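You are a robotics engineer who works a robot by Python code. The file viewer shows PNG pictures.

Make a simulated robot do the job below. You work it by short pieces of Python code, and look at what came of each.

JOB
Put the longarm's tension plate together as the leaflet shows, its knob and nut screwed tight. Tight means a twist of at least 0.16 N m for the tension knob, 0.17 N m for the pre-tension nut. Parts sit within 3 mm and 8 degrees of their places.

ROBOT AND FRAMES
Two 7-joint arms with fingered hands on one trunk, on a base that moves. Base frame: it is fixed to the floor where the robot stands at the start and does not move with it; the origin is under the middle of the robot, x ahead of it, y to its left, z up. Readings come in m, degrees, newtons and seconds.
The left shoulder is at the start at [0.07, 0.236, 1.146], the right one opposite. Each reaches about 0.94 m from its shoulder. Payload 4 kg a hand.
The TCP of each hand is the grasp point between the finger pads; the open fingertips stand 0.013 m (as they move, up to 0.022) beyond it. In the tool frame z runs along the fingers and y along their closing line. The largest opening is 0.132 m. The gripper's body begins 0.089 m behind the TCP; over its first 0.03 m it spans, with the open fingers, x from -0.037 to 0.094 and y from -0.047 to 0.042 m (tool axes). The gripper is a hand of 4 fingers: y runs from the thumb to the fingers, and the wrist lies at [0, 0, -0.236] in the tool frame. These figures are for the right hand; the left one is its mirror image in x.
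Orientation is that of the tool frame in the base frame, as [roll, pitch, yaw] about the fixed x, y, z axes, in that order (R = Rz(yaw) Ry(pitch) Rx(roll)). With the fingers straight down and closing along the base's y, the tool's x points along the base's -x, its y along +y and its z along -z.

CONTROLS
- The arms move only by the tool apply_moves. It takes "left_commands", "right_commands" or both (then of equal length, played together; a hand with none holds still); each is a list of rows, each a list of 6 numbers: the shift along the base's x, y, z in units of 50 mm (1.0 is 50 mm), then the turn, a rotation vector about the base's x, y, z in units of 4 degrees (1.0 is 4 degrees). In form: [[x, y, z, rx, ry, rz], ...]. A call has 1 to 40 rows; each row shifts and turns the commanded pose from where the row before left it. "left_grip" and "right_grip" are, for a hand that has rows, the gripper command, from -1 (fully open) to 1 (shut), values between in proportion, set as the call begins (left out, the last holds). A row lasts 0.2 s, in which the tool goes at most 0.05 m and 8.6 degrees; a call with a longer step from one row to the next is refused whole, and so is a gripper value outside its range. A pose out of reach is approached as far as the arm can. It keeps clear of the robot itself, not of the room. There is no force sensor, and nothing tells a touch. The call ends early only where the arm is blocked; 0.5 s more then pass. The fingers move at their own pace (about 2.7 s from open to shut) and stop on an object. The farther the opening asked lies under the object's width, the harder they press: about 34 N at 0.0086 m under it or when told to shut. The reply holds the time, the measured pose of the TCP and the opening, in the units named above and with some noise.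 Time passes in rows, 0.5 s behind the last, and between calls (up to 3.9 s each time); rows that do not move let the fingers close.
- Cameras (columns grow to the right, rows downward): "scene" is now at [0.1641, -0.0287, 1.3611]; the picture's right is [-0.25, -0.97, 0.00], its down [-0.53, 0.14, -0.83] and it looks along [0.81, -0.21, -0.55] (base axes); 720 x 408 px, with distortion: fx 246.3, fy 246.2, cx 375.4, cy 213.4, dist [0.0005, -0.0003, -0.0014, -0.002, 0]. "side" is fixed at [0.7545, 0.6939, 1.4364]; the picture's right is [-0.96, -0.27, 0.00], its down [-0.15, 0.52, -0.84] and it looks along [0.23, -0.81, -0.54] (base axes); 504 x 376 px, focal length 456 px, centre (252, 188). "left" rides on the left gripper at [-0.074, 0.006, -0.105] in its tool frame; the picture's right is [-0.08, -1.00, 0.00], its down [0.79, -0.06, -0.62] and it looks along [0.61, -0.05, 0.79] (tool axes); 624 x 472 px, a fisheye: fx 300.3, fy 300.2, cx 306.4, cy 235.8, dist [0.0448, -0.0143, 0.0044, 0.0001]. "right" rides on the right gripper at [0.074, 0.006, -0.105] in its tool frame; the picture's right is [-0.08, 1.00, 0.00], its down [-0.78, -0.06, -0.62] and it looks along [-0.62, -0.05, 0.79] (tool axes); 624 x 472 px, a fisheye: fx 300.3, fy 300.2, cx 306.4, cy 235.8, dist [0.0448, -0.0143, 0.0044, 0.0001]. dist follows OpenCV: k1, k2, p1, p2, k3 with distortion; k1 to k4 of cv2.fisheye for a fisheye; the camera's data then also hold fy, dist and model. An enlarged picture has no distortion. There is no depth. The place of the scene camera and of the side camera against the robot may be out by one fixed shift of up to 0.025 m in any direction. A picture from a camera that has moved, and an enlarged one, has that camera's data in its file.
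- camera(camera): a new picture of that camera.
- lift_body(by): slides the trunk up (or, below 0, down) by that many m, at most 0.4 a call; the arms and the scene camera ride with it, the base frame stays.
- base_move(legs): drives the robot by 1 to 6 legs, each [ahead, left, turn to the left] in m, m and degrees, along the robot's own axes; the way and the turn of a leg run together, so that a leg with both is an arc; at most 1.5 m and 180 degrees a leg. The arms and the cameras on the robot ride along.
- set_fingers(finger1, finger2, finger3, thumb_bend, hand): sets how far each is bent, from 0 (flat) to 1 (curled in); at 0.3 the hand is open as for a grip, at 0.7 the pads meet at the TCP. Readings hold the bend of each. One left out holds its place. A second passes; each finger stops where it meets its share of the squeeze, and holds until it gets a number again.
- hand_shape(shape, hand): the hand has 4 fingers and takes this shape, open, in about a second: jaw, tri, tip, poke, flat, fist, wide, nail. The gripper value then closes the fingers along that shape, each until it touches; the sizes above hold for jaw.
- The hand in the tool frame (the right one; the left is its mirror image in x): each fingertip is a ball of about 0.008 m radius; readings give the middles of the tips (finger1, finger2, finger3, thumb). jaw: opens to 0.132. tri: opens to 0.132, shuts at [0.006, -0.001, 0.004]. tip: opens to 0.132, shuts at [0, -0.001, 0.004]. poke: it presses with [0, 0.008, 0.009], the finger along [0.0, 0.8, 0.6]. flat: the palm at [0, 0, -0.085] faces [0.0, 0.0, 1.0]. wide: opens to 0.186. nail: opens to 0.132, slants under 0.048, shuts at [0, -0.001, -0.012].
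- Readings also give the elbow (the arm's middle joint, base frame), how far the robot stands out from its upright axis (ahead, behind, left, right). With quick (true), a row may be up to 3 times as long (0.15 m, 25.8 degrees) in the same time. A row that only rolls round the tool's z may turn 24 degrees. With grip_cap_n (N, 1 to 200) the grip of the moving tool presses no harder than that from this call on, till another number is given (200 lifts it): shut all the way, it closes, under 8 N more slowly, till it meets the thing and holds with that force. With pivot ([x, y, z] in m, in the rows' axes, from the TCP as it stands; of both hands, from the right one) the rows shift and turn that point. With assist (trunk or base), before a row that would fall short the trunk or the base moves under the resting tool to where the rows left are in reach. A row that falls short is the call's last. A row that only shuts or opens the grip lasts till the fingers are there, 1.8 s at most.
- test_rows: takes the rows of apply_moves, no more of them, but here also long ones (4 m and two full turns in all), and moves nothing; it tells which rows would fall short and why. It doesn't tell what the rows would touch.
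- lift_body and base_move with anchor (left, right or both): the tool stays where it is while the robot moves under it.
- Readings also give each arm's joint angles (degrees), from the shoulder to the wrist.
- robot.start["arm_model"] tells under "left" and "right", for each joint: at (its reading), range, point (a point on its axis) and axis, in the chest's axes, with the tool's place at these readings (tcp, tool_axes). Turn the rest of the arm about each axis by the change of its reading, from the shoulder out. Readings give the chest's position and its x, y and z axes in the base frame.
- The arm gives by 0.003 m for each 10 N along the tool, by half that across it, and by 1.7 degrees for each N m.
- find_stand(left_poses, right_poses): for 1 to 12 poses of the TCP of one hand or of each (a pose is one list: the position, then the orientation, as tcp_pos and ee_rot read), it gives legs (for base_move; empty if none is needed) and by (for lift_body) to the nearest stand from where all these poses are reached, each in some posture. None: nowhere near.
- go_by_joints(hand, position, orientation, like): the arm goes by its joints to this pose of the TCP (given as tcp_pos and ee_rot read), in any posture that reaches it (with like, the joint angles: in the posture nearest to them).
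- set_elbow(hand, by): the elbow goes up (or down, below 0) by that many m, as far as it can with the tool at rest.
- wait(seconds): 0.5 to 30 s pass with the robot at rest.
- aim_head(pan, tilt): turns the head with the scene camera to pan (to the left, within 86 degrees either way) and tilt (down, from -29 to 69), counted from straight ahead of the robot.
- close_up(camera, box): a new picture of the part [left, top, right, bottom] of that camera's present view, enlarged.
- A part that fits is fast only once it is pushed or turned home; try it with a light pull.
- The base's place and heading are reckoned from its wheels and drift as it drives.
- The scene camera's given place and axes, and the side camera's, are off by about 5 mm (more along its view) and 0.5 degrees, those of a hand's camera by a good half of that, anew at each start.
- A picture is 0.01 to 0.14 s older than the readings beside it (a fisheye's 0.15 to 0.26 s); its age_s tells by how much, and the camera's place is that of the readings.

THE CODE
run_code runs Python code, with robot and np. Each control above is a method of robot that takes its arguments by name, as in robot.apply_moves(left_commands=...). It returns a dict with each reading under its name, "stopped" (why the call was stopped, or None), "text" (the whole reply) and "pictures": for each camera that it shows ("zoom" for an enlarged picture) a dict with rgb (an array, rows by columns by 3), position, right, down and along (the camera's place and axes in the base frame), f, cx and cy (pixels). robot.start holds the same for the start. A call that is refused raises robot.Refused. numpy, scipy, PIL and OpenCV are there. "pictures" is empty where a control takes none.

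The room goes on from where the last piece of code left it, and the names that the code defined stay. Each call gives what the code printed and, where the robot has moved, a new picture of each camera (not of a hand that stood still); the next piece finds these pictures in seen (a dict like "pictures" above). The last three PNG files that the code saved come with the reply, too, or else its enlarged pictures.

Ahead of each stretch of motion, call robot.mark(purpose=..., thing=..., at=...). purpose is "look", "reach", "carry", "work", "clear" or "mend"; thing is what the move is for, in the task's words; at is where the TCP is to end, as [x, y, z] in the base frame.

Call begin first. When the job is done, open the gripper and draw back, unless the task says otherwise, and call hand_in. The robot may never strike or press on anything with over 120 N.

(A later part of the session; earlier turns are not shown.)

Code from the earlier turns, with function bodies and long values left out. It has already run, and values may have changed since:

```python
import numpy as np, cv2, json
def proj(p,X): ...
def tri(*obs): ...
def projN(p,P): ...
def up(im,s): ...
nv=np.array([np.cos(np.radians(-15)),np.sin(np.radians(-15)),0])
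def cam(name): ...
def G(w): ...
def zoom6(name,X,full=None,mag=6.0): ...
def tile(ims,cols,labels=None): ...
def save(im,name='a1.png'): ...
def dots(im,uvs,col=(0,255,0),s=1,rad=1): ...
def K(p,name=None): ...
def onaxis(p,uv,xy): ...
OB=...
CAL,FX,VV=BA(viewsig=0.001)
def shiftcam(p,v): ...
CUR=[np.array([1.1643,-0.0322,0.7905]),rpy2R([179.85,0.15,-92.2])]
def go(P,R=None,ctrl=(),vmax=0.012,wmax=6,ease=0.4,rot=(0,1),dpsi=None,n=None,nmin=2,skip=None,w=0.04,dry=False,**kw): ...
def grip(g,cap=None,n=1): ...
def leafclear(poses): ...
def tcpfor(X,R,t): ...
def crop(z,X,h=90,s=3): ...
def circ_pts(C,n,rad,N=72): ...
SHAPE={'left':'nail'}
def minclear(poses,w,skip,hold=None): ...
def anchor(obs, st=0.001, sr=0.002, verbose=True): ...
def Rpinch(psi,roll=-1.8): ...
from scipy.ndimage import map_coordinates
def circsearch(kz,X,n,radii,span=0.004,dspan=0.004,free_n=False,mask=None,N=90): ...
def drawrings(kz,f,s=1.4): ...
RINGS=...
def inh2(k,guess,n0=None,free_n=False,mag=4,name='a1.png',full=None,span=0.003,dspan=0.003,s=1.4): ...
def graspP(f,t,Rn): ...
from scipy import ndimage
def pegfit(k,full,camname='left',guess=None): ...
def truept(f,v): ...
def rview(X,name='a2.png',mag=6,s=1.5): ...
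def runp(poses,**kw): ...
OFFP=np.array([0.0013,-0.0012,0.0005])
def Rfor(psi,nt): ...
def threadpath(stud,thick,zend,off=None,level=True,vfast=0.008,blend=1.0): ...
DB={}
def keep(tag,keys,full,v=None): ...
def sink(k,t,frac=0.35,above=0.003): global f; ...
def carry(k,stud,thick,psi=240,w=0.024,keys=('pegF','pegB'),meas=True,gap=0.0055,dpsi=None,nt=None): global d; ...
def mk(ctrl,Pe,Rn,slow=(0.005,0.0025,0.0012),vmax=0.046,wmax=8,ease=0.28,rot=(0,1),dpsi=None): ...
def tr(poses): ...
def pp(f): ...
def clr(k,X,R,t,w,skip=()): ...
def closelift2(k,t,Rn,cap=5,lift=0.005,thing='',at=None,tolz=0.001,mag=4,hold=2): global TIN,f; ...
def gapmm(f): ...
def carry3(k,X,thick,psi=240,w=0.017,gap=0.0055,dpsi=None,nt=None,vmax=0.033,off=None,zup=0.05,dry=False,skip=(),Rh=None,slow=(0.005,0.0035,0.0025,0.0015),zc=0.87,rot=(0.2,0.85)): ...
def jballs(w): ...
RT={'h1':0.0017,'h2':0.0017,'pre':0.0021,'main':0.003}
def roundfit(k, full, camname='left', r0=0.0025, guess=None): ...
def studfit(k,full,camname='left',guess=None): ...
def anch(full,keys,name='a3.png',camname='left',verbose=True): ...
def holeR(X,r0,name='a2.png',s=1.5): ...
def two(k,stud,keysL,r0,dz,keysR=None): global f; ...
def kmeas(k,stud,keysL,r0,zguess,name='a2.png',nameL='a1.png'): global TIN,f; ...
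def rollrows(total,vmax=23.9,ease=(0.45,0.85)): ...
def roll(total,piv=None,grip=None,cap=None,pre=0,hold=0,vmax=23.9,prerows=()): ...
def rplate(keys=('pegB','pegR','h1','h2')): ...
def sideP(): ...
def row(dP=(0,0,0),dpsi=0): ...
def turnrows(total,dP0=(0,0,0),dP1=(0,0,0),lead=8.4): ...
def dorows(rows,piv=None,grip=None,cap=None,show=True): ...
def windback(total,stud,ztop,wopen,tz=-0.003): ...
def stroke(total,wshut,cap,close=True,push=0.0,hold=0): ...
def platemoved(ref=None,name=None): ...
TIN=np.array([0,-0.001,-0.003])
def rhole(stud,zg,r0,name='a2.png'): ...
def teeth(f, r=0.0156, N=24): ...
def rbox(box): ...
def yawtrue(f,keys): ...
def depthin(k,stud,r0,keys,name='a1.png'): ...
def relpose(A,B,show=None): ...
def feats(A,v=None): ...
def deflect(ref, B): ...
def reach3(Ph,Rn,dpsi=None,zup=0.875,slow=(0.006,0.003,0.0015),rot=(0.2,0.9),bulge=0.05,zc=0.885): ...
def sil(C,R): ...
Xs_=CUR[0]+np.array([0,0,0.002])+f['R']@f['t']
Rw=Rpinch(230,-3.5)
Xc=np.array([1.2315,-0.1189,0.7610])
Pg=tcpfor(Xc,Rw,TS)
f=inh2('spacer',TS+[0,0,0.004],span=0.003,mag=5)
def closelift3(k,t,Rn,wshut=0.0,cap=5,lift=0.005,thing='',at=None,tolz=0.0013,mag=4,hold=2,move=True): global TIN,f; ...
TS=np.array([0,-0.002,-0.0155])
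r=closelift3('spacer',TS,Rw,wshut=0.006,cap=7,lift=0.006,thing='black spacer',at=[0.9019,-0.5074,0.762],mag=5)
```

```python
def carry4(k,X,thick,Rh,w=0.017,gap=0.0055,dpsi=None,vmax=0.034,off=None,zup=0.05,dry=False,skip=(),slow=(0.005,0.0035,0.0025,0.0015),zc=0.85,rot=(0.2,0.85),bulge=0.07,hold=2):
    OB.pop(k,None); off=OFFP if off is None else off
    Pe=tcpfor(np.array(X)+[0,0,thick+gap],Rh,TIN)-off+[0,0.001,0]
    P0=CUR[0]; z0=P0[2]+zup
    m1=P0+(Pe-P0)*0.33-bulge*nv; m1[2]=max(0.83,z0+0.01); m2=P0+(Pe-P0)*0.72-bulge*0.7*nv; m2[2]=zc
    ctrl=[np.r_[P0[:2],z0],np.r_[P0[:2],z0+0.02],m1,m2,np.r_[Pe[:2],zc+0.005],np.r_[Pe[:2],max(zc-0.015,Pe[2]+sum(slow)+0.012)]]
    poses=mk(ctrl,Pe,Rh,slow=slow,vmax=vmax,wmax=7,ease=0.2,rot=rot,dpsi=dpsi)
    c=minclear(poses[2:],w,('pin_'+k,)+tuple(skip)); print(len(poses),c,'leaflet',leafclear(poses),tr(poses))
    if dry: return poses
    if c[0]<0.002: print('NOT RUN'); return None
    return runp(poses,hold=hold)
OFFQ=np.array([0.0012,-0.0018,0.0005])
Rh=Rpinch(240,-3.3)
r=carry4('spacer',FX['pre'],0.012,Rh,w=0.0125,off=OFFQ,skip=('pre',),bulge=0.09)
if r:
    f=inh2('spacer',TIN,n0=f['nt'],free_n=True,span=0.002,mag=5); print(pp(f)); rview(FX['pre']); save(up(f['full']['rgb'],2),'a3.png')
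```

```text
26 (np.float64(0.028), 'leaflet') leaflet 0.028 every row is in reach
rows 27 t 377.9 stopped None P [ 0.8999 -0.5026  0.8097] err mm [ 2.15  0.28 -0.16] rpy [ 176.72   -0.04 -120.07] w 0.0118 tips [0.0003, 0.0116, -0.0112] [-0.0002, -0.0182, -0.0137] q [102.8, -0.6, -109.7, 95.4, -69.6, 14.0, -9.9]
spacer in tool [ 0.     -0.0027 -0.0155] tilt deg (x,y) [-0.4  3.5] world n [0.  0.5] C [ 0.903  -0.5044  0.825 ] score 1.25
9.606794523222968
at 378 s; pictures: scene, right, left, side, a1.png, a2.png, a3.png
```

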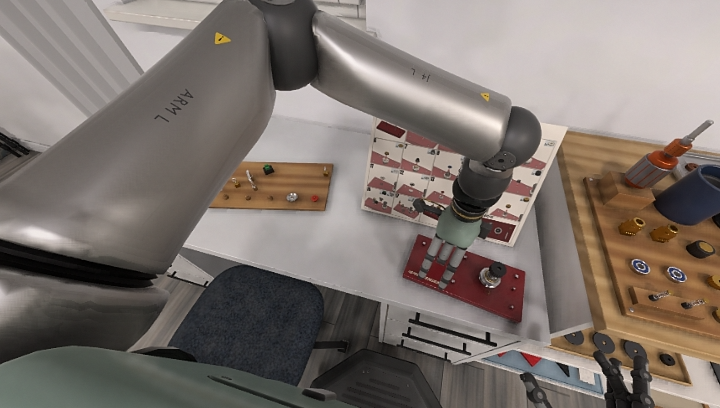

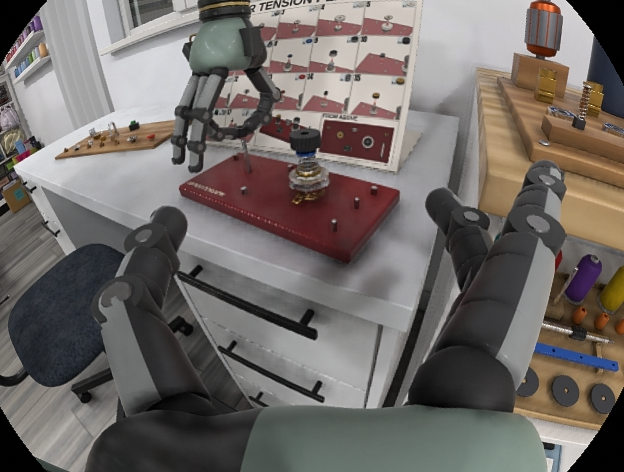

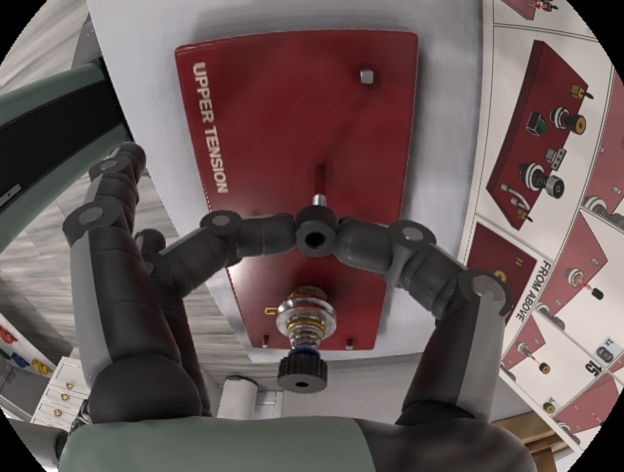

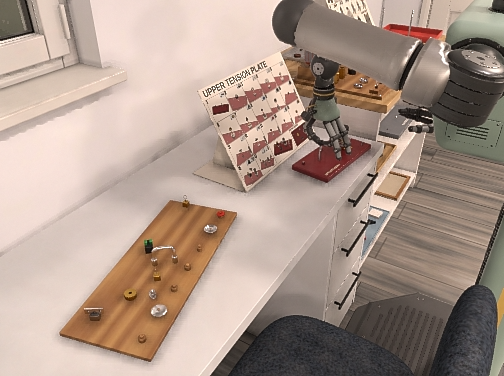

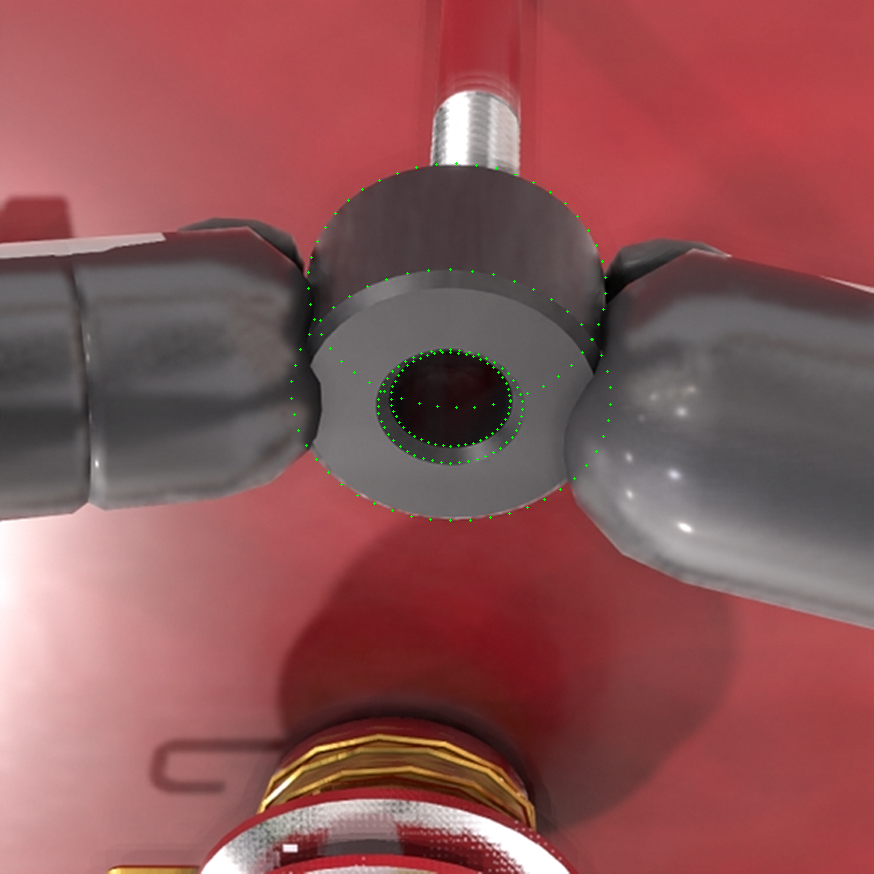

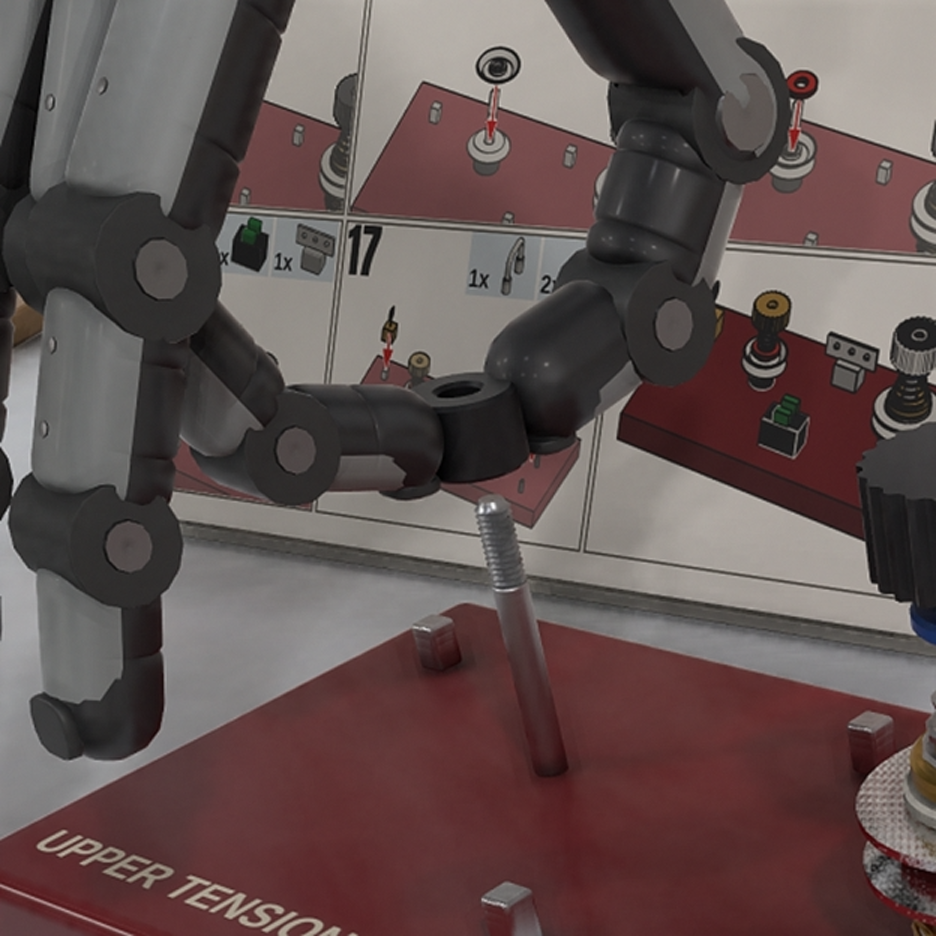

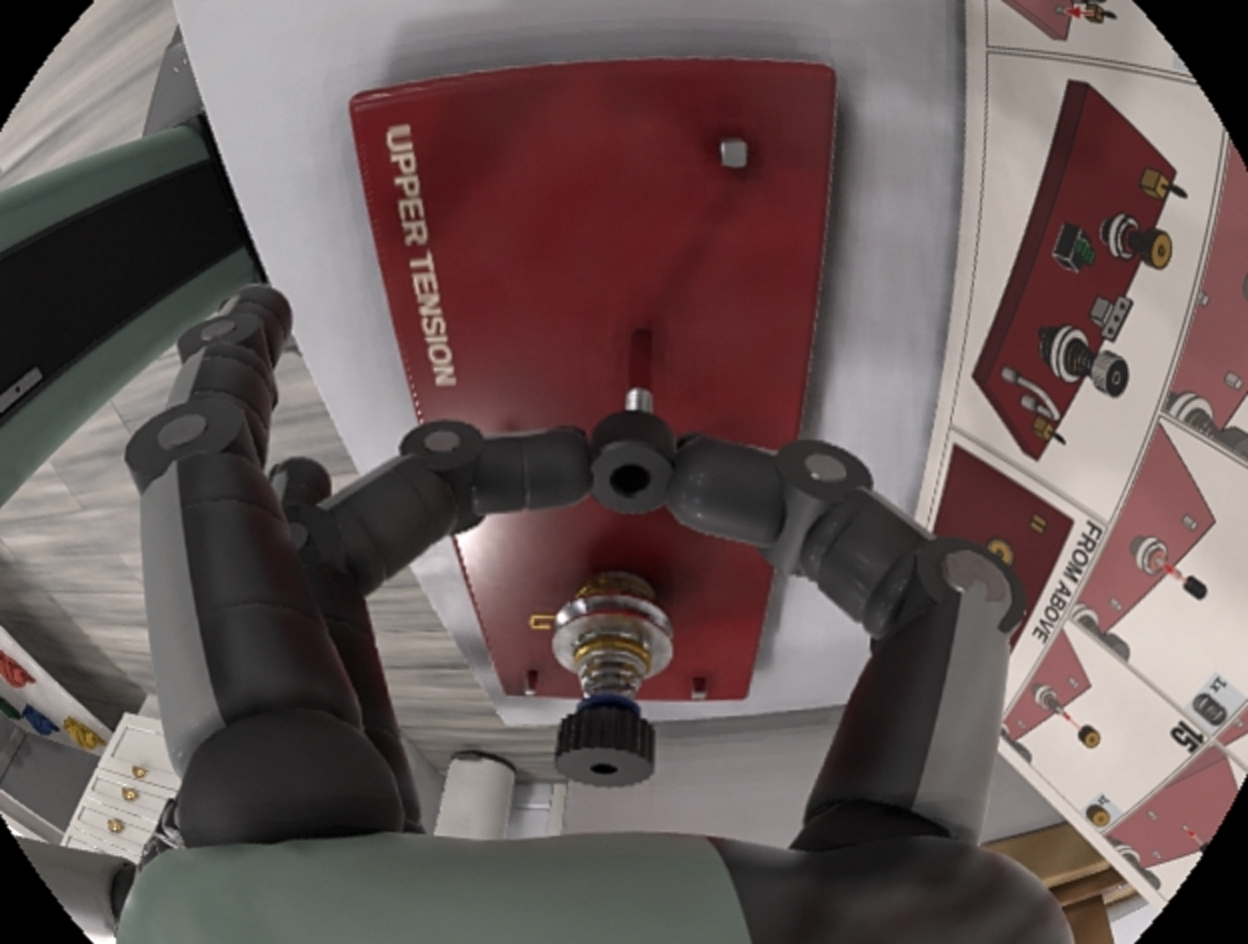

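```python
FX['knobtop']=np.r_[FX['main'][:2],0.8346]
def knobfit(full,camname='left'):
    z=zoom6(camname,FX['knobtop'],full,6); kz=K(z); ff=circsearch(kz,FX['knobtop'],[0,0,1],RINGS['knob'],span=0.004,dspan=0.0002)
    return dict(kz=kz,uv=proj(kz,ff['C']),vis=cv2.resize(drawrings(kz,ff,1),(400,400)))
def studline(stud,full,zs,camname='left',r=0.003):
    X=np.r_[FX[stud][:2],np.mean(zs)]; z=zoom6(camname,X,full,6); kz=K(z); d=X-kz['position']; e=np.cross(d,[0,0,1.]); e/=np.linalg.norm(e)
    s=np.arange(-0.009,0.009,0.00005); Z=np.linspace(zs[0],zs[1],20); P=X+s[None,:,None]*e+(Z-X[2])[:,None,None]*np.array([0,0,1.])
    uv,_=projN(kz,P); im=cv2.remap(kz['rgb'],(uv[...,0]-0.5).astype(np.float32),(uv[...,1]-0.5).astype(np.float32),cv2.INTER_LINEAR).astype(float).mean(0)
    g=ndimage.gaussian_filter1d(im,2,axis=0,order=1); m=np.linalg.norm(g,axis=1); m=m/(m+4); n=int(round(2*r/0.00005)); best=max((m[i]+m[i+k],i,k) for k in range(n-6,n+5) for i in range(len(s)-n-5))
    c=s[best[1]]+best[2]*0.00005/2; Y=X+c*e; vis=kz['rgb'].copy(); dots(vis,[proj(kz,Y+sg*e*best[2]*0.000025+[0,0,dz]) for sg in(-1,0,1) for dz in (zs[0]-X[2],0,zs[1]-X[2])],rad=2)
    return dict(kz=kz,uv=proj(kz,Y),X=X,vis=cv2.resize(vis,(400,400)),c=c,w=best[2]*0.00005)
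def anch2(full,keys,line=None,name='a3.png',camname='left'):
    ob=[];ims=[]
    for k in keys:
        p=knobfit(full,camname) if k=='knobtop' else pegfit(k,full,camname) if k.startswith('peg') else roundfit(k,full,camname) if k in('h1','h2') else studfit(k,full,camname)
        ims.append(p['vis'])
        if p.get('s',1)>0.3: ob.append((p['kz'],p['uv'],FX[k],0.0003))
    v=anchor(ob,st=0.002,sr=0.0015,verbose=False)
    if line:
        L=studline(line[0],full,line[1],camname,*line[2:]); ims.append(L['vis'])
        for _ in range(2):
            zz=onaxis(shiftcam(L['kz'],v),L['uv'],FX[line[0]])[0]; v=anchor(ob+[(L['kz'],L['uv'],np.r_[FX[line[0]][:2],zz],0.0001)],st=0.002,sr=0.0015,verbose=_==1)
    if name: save(tile(ims,len(ims)),name)
    return v
def two2(k,stud,dz,r0,keys=('pegL','knobtop'),zs=(0.795,0.798),mag=5,refit=True,rings=None):
    global f
    if refit: f=inh2(k,TIN,n0=f['nt'],free_n=True,span=0.002,mag=mag)
    v=anch2(f['full'],keys,(stud,zs) if zs else None); Xl=truept(f,v)
    z=zoom6('right',FX[stud]+[0,0,dz/2],None,6); kz=K(z)
    ft=circsearch(kz,FX[stud]+VRQ,[0,0,1],[(RT[stud],0,1),(RT[stud]+0.001,-0.001,0.6)],span=0.002,dspan=0.0002)
    vr=anchor([(kz,proj(kz,ft['C']),FX[stud],0.0001)],st=0.002,sr=0.0015)
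    fh=circsearch(kz,Xl-vr[:3],f['n'],rings or RINGS[k],span=0.002,dspan=0.0003)
    im=drawrings(kz,fh,1.5); dots(im,[proj(kz,X) for X in circ_pts(ft['C'],np.array([0,0,1.]),RT[stud],12)],s=1.5,col=(255,0,255)); save(im,'a2.png')
    Xk,e=tri((shiftcam(f['kz'],v),proj(f['kz'],f['C'])),(shiftcam(kz,vr),proj(kz,fh['C'])))
    print('left',((Xl-FX[stud])*1e3).round(2),'both',((Xk-FX[stud])*1e3).round(2),e,'p',round(pp(f),2),'OFF',((0.5*(Xk+Xl)-CUR[0]-CUR[1]@f['t'])*1e3).round(2)); return Xl-FX[stud],Xk-FX[stud]
VRQ=np.array([-0.0003,0.0023,0.0007])
d=two2('spacer','pre',0.0175,0.0034,refit=False)
```

```text
anchor [-1.29 -2.43  0.54] [-0.01  0.02  0.01] res [1.4 0.5 0.5]
anchor [ 1.02 -3.16 -0.86] [-0.01  0.01 -0.03] res [0.1]
left [-0.25  0.54 17.38] both [ 0.06  0.15 17.64] [0.0006, 0.0006] p 9.61 OFF [ 0.99 -2.36  0.54]
at 378 s; pictures: a3.png, a2.png
```

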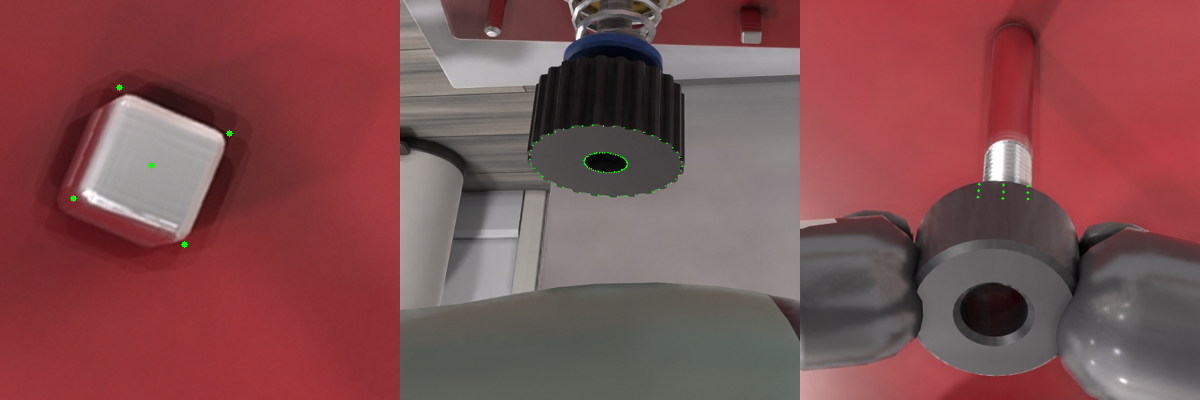

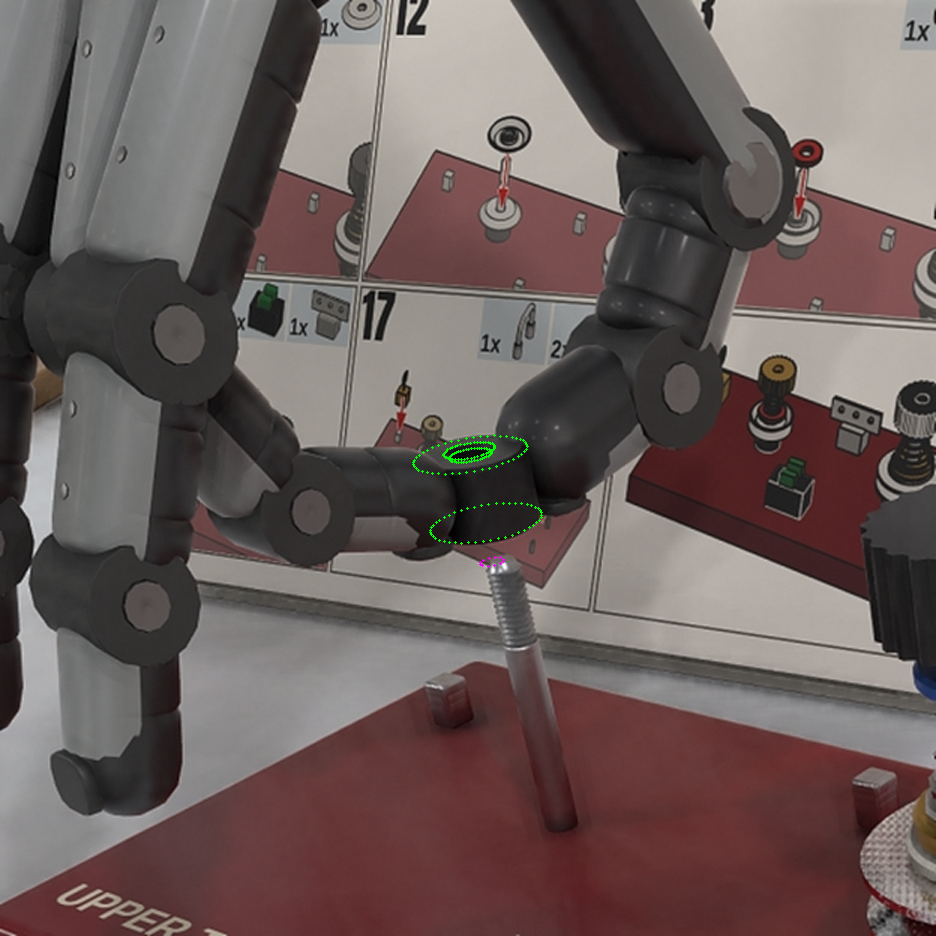

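```python
u,w_=proj(cam('right'),FX['pre']+[0,0,-0.003]); BOXQ=[int(u-52),int(w_-52),int(u-52)+104,int(w_-52)+104]; print(BOXQ)
ZQ=rbox(BOXQ); ZQ['cam']='right'; KQ0=K(ZQ)
u,w_=proj(KQ0,FX['pre']); x0,y0=int(u)-60,int(w_)-100
im=up(ZQ['rgb'][y0:y0+320,x0:x0+160],4); save(im,'a1.png'); print(x0,y0); save(up(ZQ['rgb'],1.5),'a2.png')
```

```text
[193, 90, 297, 194]
274 229
at 378 s; pictures: a1.png, a2.png
```

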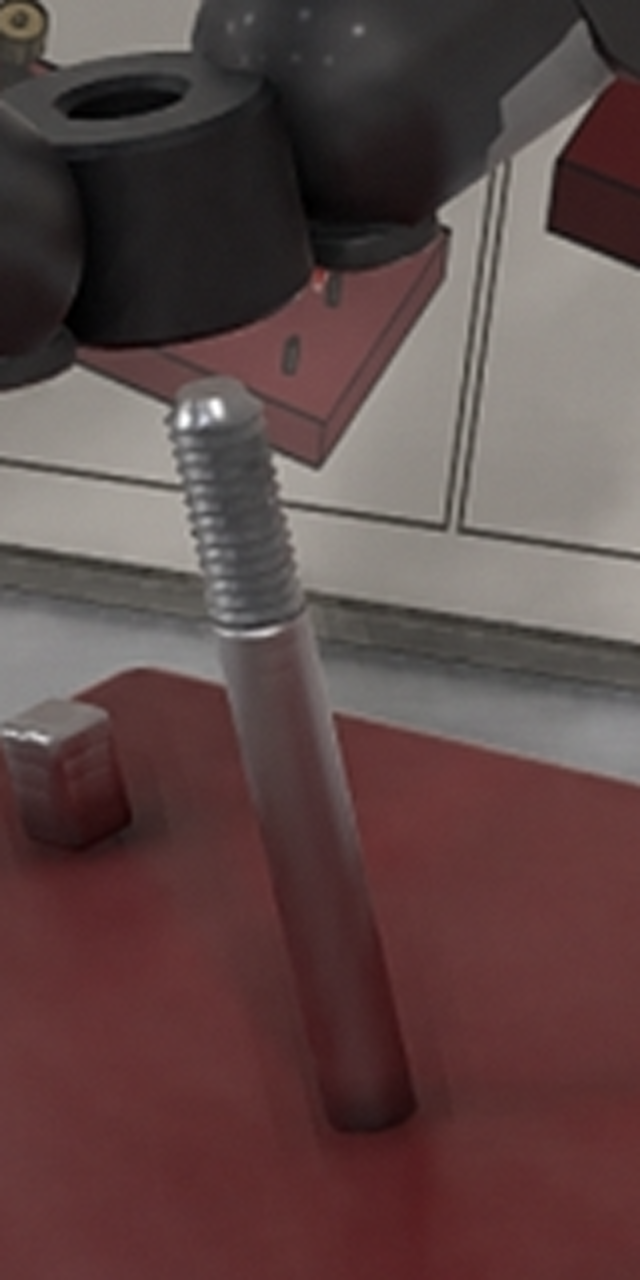

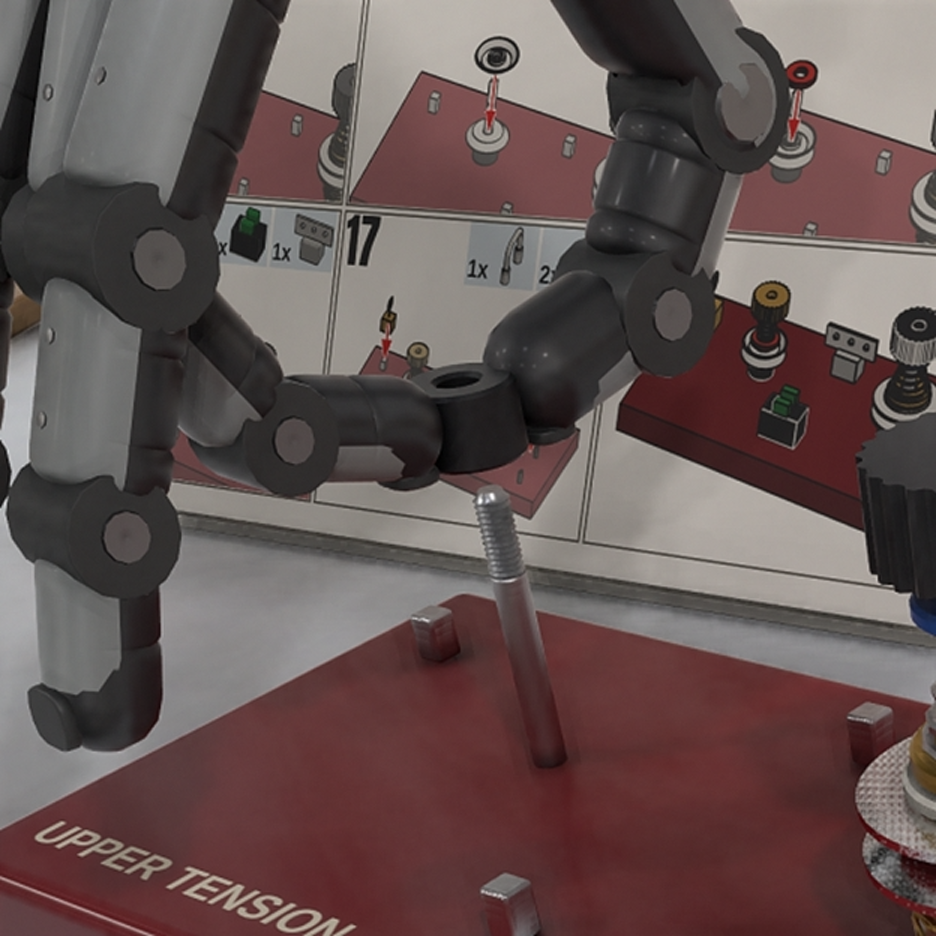

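```python
uvtop=np.array([x0+213/4,y0+388/4]); uvfoot=np.array([x0+370/4,y0+1110/4])
vq=anchor([(KQ0,uvtop,FX['pre'],0.0001),(KQ0,uvfoot,np.r_[FX['pre'][:2],0.7615],0.0002)],st=0.002,sr=0.004); KQ=shiftcam(KQ0,vq)
def rq():
    z=rbox(BOXQ); a=cv2.cvtColor(ZQ['rgb'],cv2.COLOR_RGB2GRAY).astype(np.float32); b=cv2.cvtColor(z['rgb'],cv2.COLOR_RGB2GRAY).astype(np.float32); out=[]
    for x0_,y0_,x1,y1 in ((265,390,320,450),(555,458,600,505),(310,570,370,605)):
        m=cv2.matchTemplate(b[y0_-15:y1+15,x0_-15:x1+15],a[y0_:y1,x0_:x1],cv2.TM_CCOEFF_NORMED); i,j=np.unravel_index(m.argmax(),m.shape)
        if m.max()>0.9: out.append((j-15,i-15))
    sh=np.mean(out,0) if out else np.zeros(2); k=dict(KQ); k['rgb']=z['rgb']; k['cx']=KQ['cx']+sh[0]; k['cy']=KQ['cy']+sh[1]
    if not out: print('no landmark match')
    return k
def anch2(full,keys,line=None,name='a3.png',camname='left'):
    ob=[];ims=[]
    for k in keys:
        p=knobfit(full,camname) if k=='knobtop' else pegfit(k,full,camname) if k.startswith('peg') else roundfit(k,full,camname) if k in('h1','h2') else studfit(k,full,camname)
        ims.append(p['vis'])
        if p.get('s',1)>0.3: ob.append((p['kz'],p['uv'],FX[k],0.0003))
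    v=anchor(ob,st=0.002,sr=0.0015,verbose=not line)
    if line:
        L=studline(line[0],full,line[1],camname,v=v); ims.append(L['vis'])
        for _ in range(2):
            zz=onaxis(shiftcam(L['kz'],v),L['uv'],FX[line[0]])[0]; v=anchor(ob+[(L['kz'],L['uv'],np.r_[FX[line[0]][:2],zz],0.0001)],st=0.002,sr=0.0015,verbose=_==1)
    if name: save(tile(ims,len(ims)),name)
    return v
def studline(stud,full,zs,camname='left',r=0.003,v=np.zeros(6)):
    X=np.r_[FX[stud][:2],np.mean(zs)]; z=zoom6(camname,X,full,6); k0=K(z); kz=shiftcam(k0,v); d=X-kz['position']; e=np.cross(d,[0,0,1.]); e/=np.linalg.norm(e)
    s=np.arange(-0.0055,0.0055,0.00005); Z=np.linspace(zs[0],zs[1],20); P=X+s[None,:,None]*e+(Z-X[2])[:,None,None]*np.array([0,0,1.])
    uv,_=projN(kz,P); im=cv2.remap(kz['rgb'],(uv[...,0]-0.5).astype(np.float32),(uv[...,1]-0.5).astype(np.float32),cv2.INTER_LINEAR).astype(float).mean(0)
    g=ndimage.gaussian_filter1d(im,2,axis=0,order=1); m=np.linalg.norm(g,axis=1); m=m/(m+4); n=int(round(2*r/0.00005)); best=max((m[i]+m[i+k],i,k) for k in range(n-8,n+3) for i in range(len(s)-n-3))
    c=s[best[1]]+best[2]*0.00005/2; Y=X+c*e; vis=kz['rgb'].copy(); dots(vis,[proj(kz,Y+sg*e*best[2]*0.000025+[0,0,dz]) for sg in(-1,0,1) for dz in (zs[0]-X[2],0,zs[1]-X[2])],rad=2)
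    return dict(kz=k0,uv=proj(kz,Y),X=X,vis=cv2.resize(vis,(400,400)),c=c,w=best[2]*0.00005)
def two2(k,stud,keys=('pegL','knobtop'),zs=(0.794,0.797),mag=5,refit=True,rings=None,span=0.002):
    global f
    if refit: f=inh2(k,TIN,n0=f['nt'],free_n=True,span=span,mag=mag)
    v=anch2(f['full'],keys,(stud,zs) if zs else None); Xl=truept(f,v); kz=rq()
    fh=circsearch(kz,Xl,f['n'],rings or RINGS[k],span=0.0015,dspan=0.0003)
    im=drawrings(kz,fh,1.5); dots(im,[proj(kz,FX[stud])],s=1.5,col=(255,0,255),rad=2); save(im,'a2.png')
    Xk,e=tri((shiftcam(f['kz'],v),proj(f['kz'],f['C'])),(kz,proj(kz,fh['C'])))
    print('left',((Xl-FX[stud])*1e3).round(2),'both',((Xk-FX[stud])*1e3).round(2),e,'p',round(pp(f),2),'OFF',((0.5*(Xk+Xl)-CUR[0]-CUR[1]@f['t'])*1e3).round(2)); return Xl-FX[stud],Xk-FX[stud]
d=two2('spacer','pre',refit=False)
```

```text
anchor [ 3.54  0.78 -2.48] [-0.12 -0.09 -0.05] res [0.9 2. ]
anchor [-1.62 -2.26  0.59] [-0.01  0.02  0.03] res [0.3 0.6 0.1]
left [-0.55  0.7  17.42] both [-0.53  1.16 17.73] [0.0002, 0.0002] p 9.61 OFF [ 0.55 -1.78  0.61]
at 378 s; pictures: a3.png, a2.png
```

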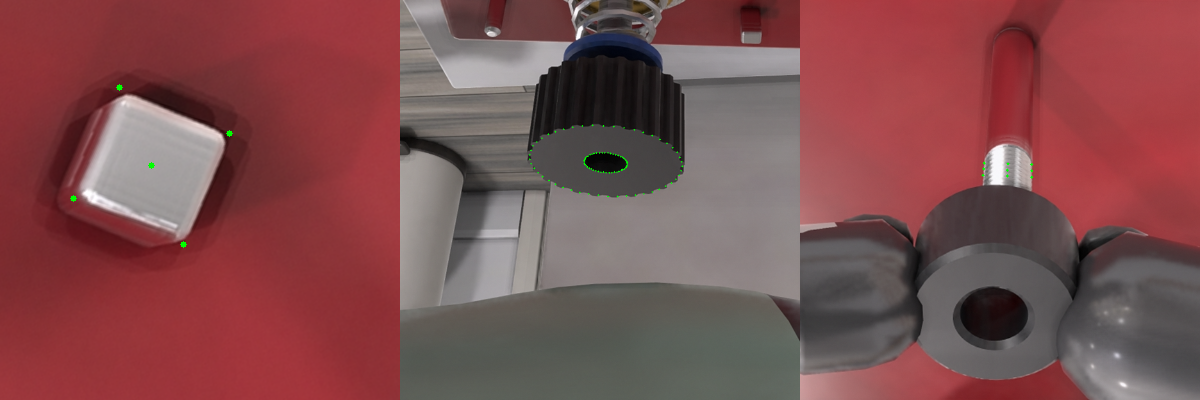

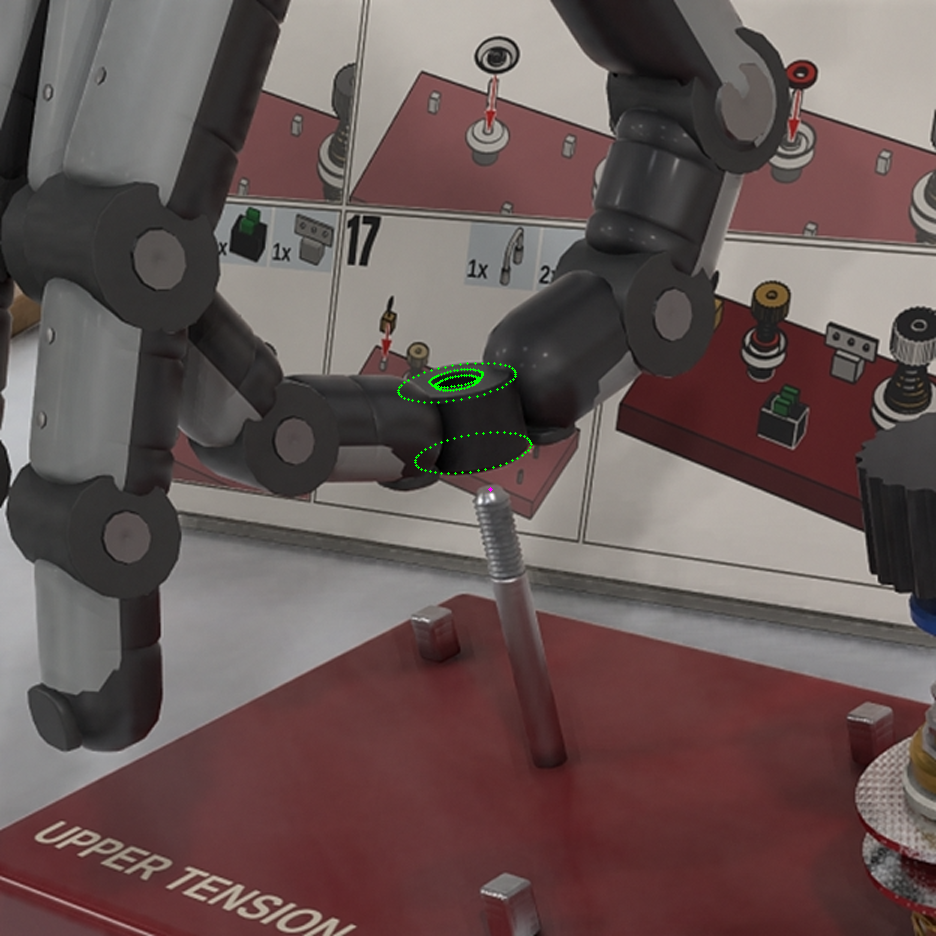

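```python
TIN=np.array([0,-0.0026,-0.0155]); OFFQ=np.array([0.0008,-0.0015,0.0006])
ps=threadpath('pre',0.012,0.7615+0.012+0.003-0.0155-0.0006,off=OFFQ,vfast=0.009)
print([np.round(p[0],4).tolist() for p in ps], minclear(ps,0.0125,('pre',)))
r=runp(ps,hold=0)
f=inh2('spacer',TIN,n0=f['nt'],free_n=True,span=0.002,mag=5); print(pp(f)); save(up(rq()['rgb'],1.5),'a2.png')
```

```text
[[0.8977, -0.5029, 0.8098], [0.8981, -0.5042, 0.8078], [0.8981, -0.5042, 0.8057], [0.8981, -0.5042, 0.8037], [0.8981, -0.5042, 0.8017], [0.8981, -0.5042, 0.7987], [0.8981, -0.5042, 0.7937], [0.8981, -0.5042, 0.7847], [0.8981, -0.5042, 0.7757], [0.8981, -0.5042, 0.7667], [0.8981, -0.5042, 0.7629], [0.8981, -0.5042, 0.7604]] (-0.0025, 'plate')
rows 11 t 380.4 stopped None P [ 0.9002 -0.5055  0.7611] err mm [ 2.16 -1.31  0.7 ] rpy [ 176.56    0.1  -120.  ] w 0.0117 tips [0.0003, 0.0116, -0.0112] [-0.0002, -0.0182, -0.0137] q [97.8, -2.4, -113.2, 91.9, -66.9, 10.3, -11.6]
spacer in tool [ 0.0005 -0.0023 -0.0148] tilt deg (x,y) [-1.   4.1] world n [-0.2  1.1] C [ 0.9027 -0.5075  0.7758] score 0.86
9.562165582750925
at 380 s; pictures: scene, left, side, a1.png, a2.png
```

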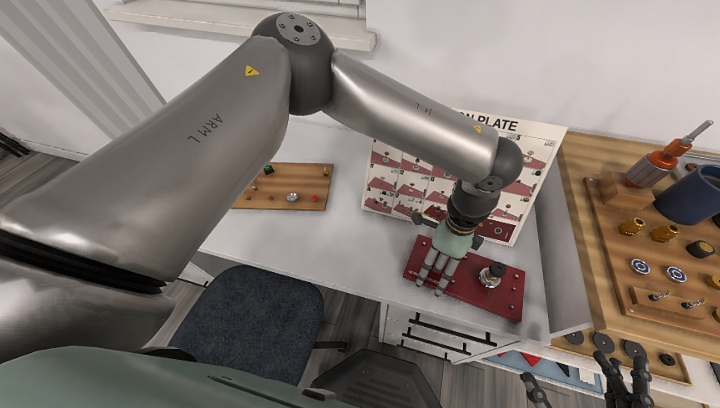

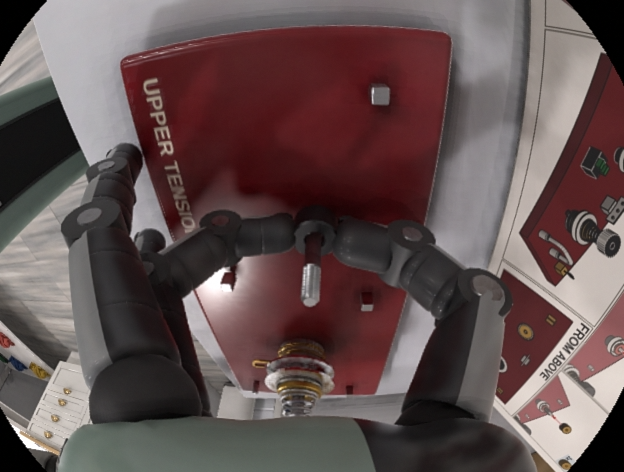

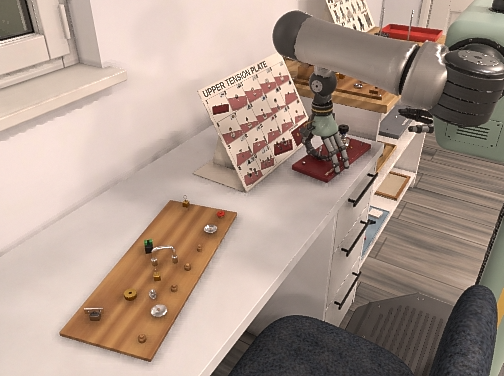

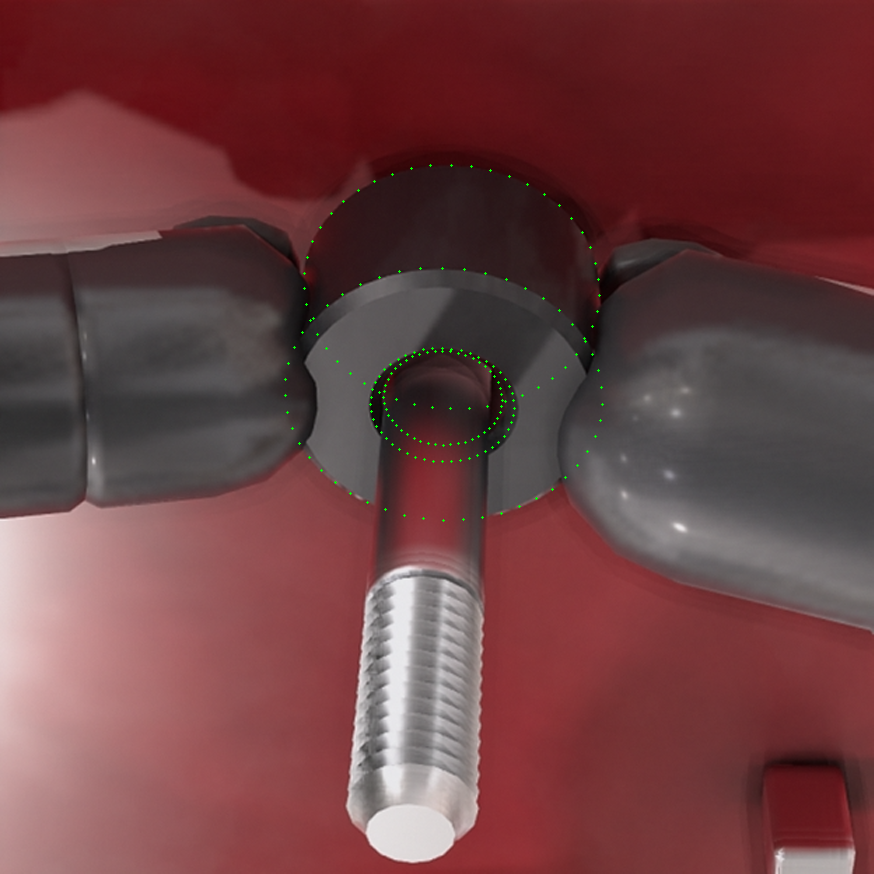

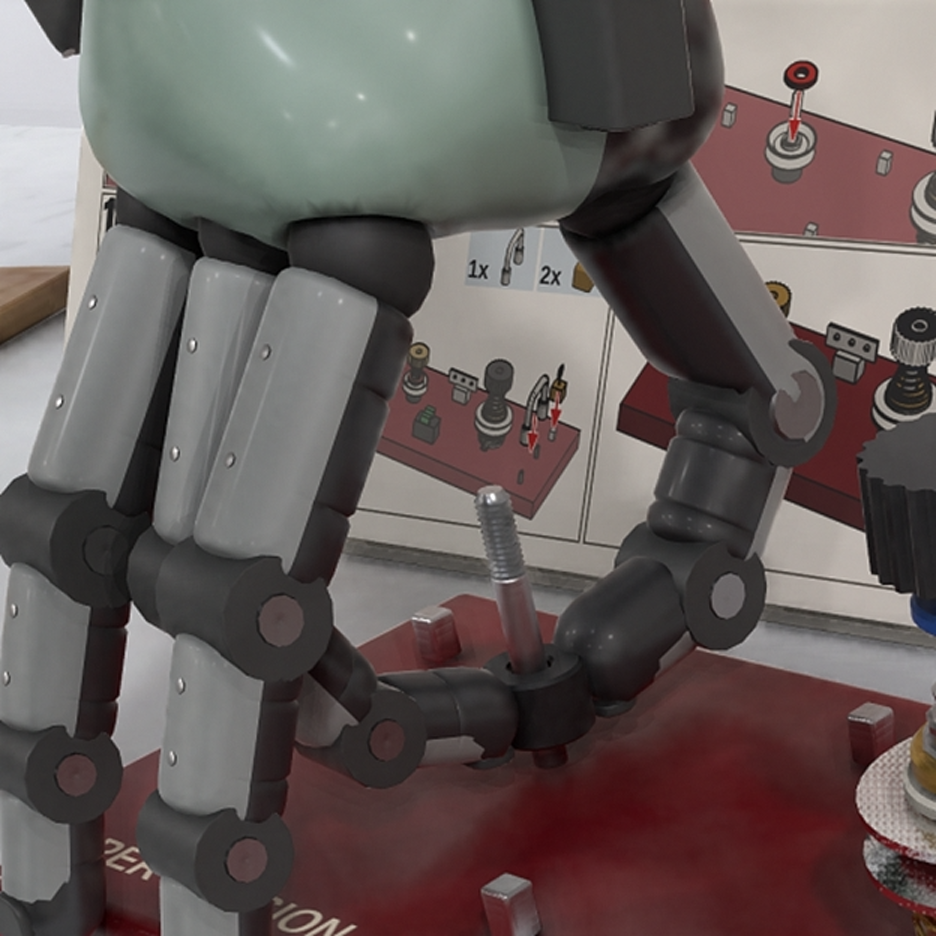

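```python
robot.mark(purpose='clear',thing='black spacer',at=[float(CUR[0][0]),float(CUR[0][1]),0.83])
r=grip(G(0.038),n=1)
kq=rq(); im=up(kq['rgb'],1.5)
for z_ in (0.7615,0.7735): dots(im,[proj(kq,X) for X in circ_pts(np.r_[FX['pre'][:2],z_],np.array([0,0,1.]),0.0091,40)],s=1.5,col=(255,0,255))
save(im,'a1.png')
ks=[k for k in DB if k[1]=='dome']; print(ks)
X,e=tri((DB[ks[0]],np.array([295,291])/0.8),(DB[ks[1]],np.array([1287-998,294])/0.8),(DB[('conehover','dome')],np.array([792-499,895-499])/0.8)); print(X,e)
ims=[]
for k in ks[:2]+[('knobhover','dome')]:
    a=circsearch(DB[k],X,[0,0,1],[(0.0034,0,1)],span=0.003,dspan=0.0002); best=[]
    for dz in np.arange(-0.006,-0.001,0.0005):
        for R_ in (0.0145,0.015,0.0155):
            uv,_=projN(DB[k],circ_pts(a['C']+[0,0,dz],np.array([0,0,1.]),R_,180)); g=cv2.GaussianBlur(DB[k]['rgb'].astype(np.float32),(0,0),1.5); m=np.sqrt((cv2.Sobel(g,cv2.CV_32F,1,0)**2+cv2.Sobel(g,cv2.CV_32F,0,1)**2).sum(2)); v=map_coordinates(m,[uv[:,1]-0.5,uv[:,0]-0.5],order=1); best.append((round(float(np.mean(v/(v+100))),3),round(dz,4),R_))
    best.sort(reverse=True); print(k,a['C'],best[:3]); im=up(DB[k]['rgb'],1); dots(im,[proj(DB[k],Y) for Y in circ_pts(a['C']+[0,0,best[0][1]],np.array([0,0,1.]),best[0][2],60)]+[proj(DB[k],Y) for Y in circ_pts(a['C'],np.array([0,0,1.]),0.0034,20)]); ims.append(im)
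save(tile(ims,3),'a2.png')
Xd=np.array([1.097,-0.1006,0.762]); Xo=np.array([1.103,0.164,0.761])
save(tile([crop(zoom6('right',Xd,None,6),Xd,70,4),crop(zoom6('right',Xo,None,6),Xo,70,4),crop(zoom6('side',Xd,None,6),Xd,70,4),crop(zoom6('side',Xo,None,6),Xo,70,4)],2),'a3.png')
```

```text
t 382.3 stopped None w 0.038 tips [0.0007, 0.0267, -0.0111] [0.0005, -0.0295, -0.0129] [0.8999, -0.5072, 0.7611] [176.8, 0.0, -120.0]
[('goldhover', 'dome'), ('goldgrip', 'dome'), ('conehover', 'dome'), ('knobhover', 'dome')]
[1.105  0.163  0.7659] [0.0002, 0.0004, 0.0005]
('goldhover', 'dome') [1.105  0.1633 0.7657] [(0.546, np.float64(-0.004), 0.0145), (0.541, np.float64(-0.0035), 0.015), (0.514, np.float64(-0.0045), 0.0145)]
('goldgrip', 'dome') [1.1052 0.1629 0.7656] [(0.618, np.float64(-0.0035), 0.0145), (0.591, np.float64(-0.004), 0.0145), (0.587, np.float64(-0.003), 0.0145)]
('knobhover', 'dome') [1.1035 0.1611 0.7646] [(0.538, np.float64(-0.0045), 0.0145), (0.534, np.float64(-0.0035), 0.015), (0.522, np.float64(-0.004), 0.0145)]
at 382 s; pictures: scene, left, side, a1.png, a2.png, a3.png
```

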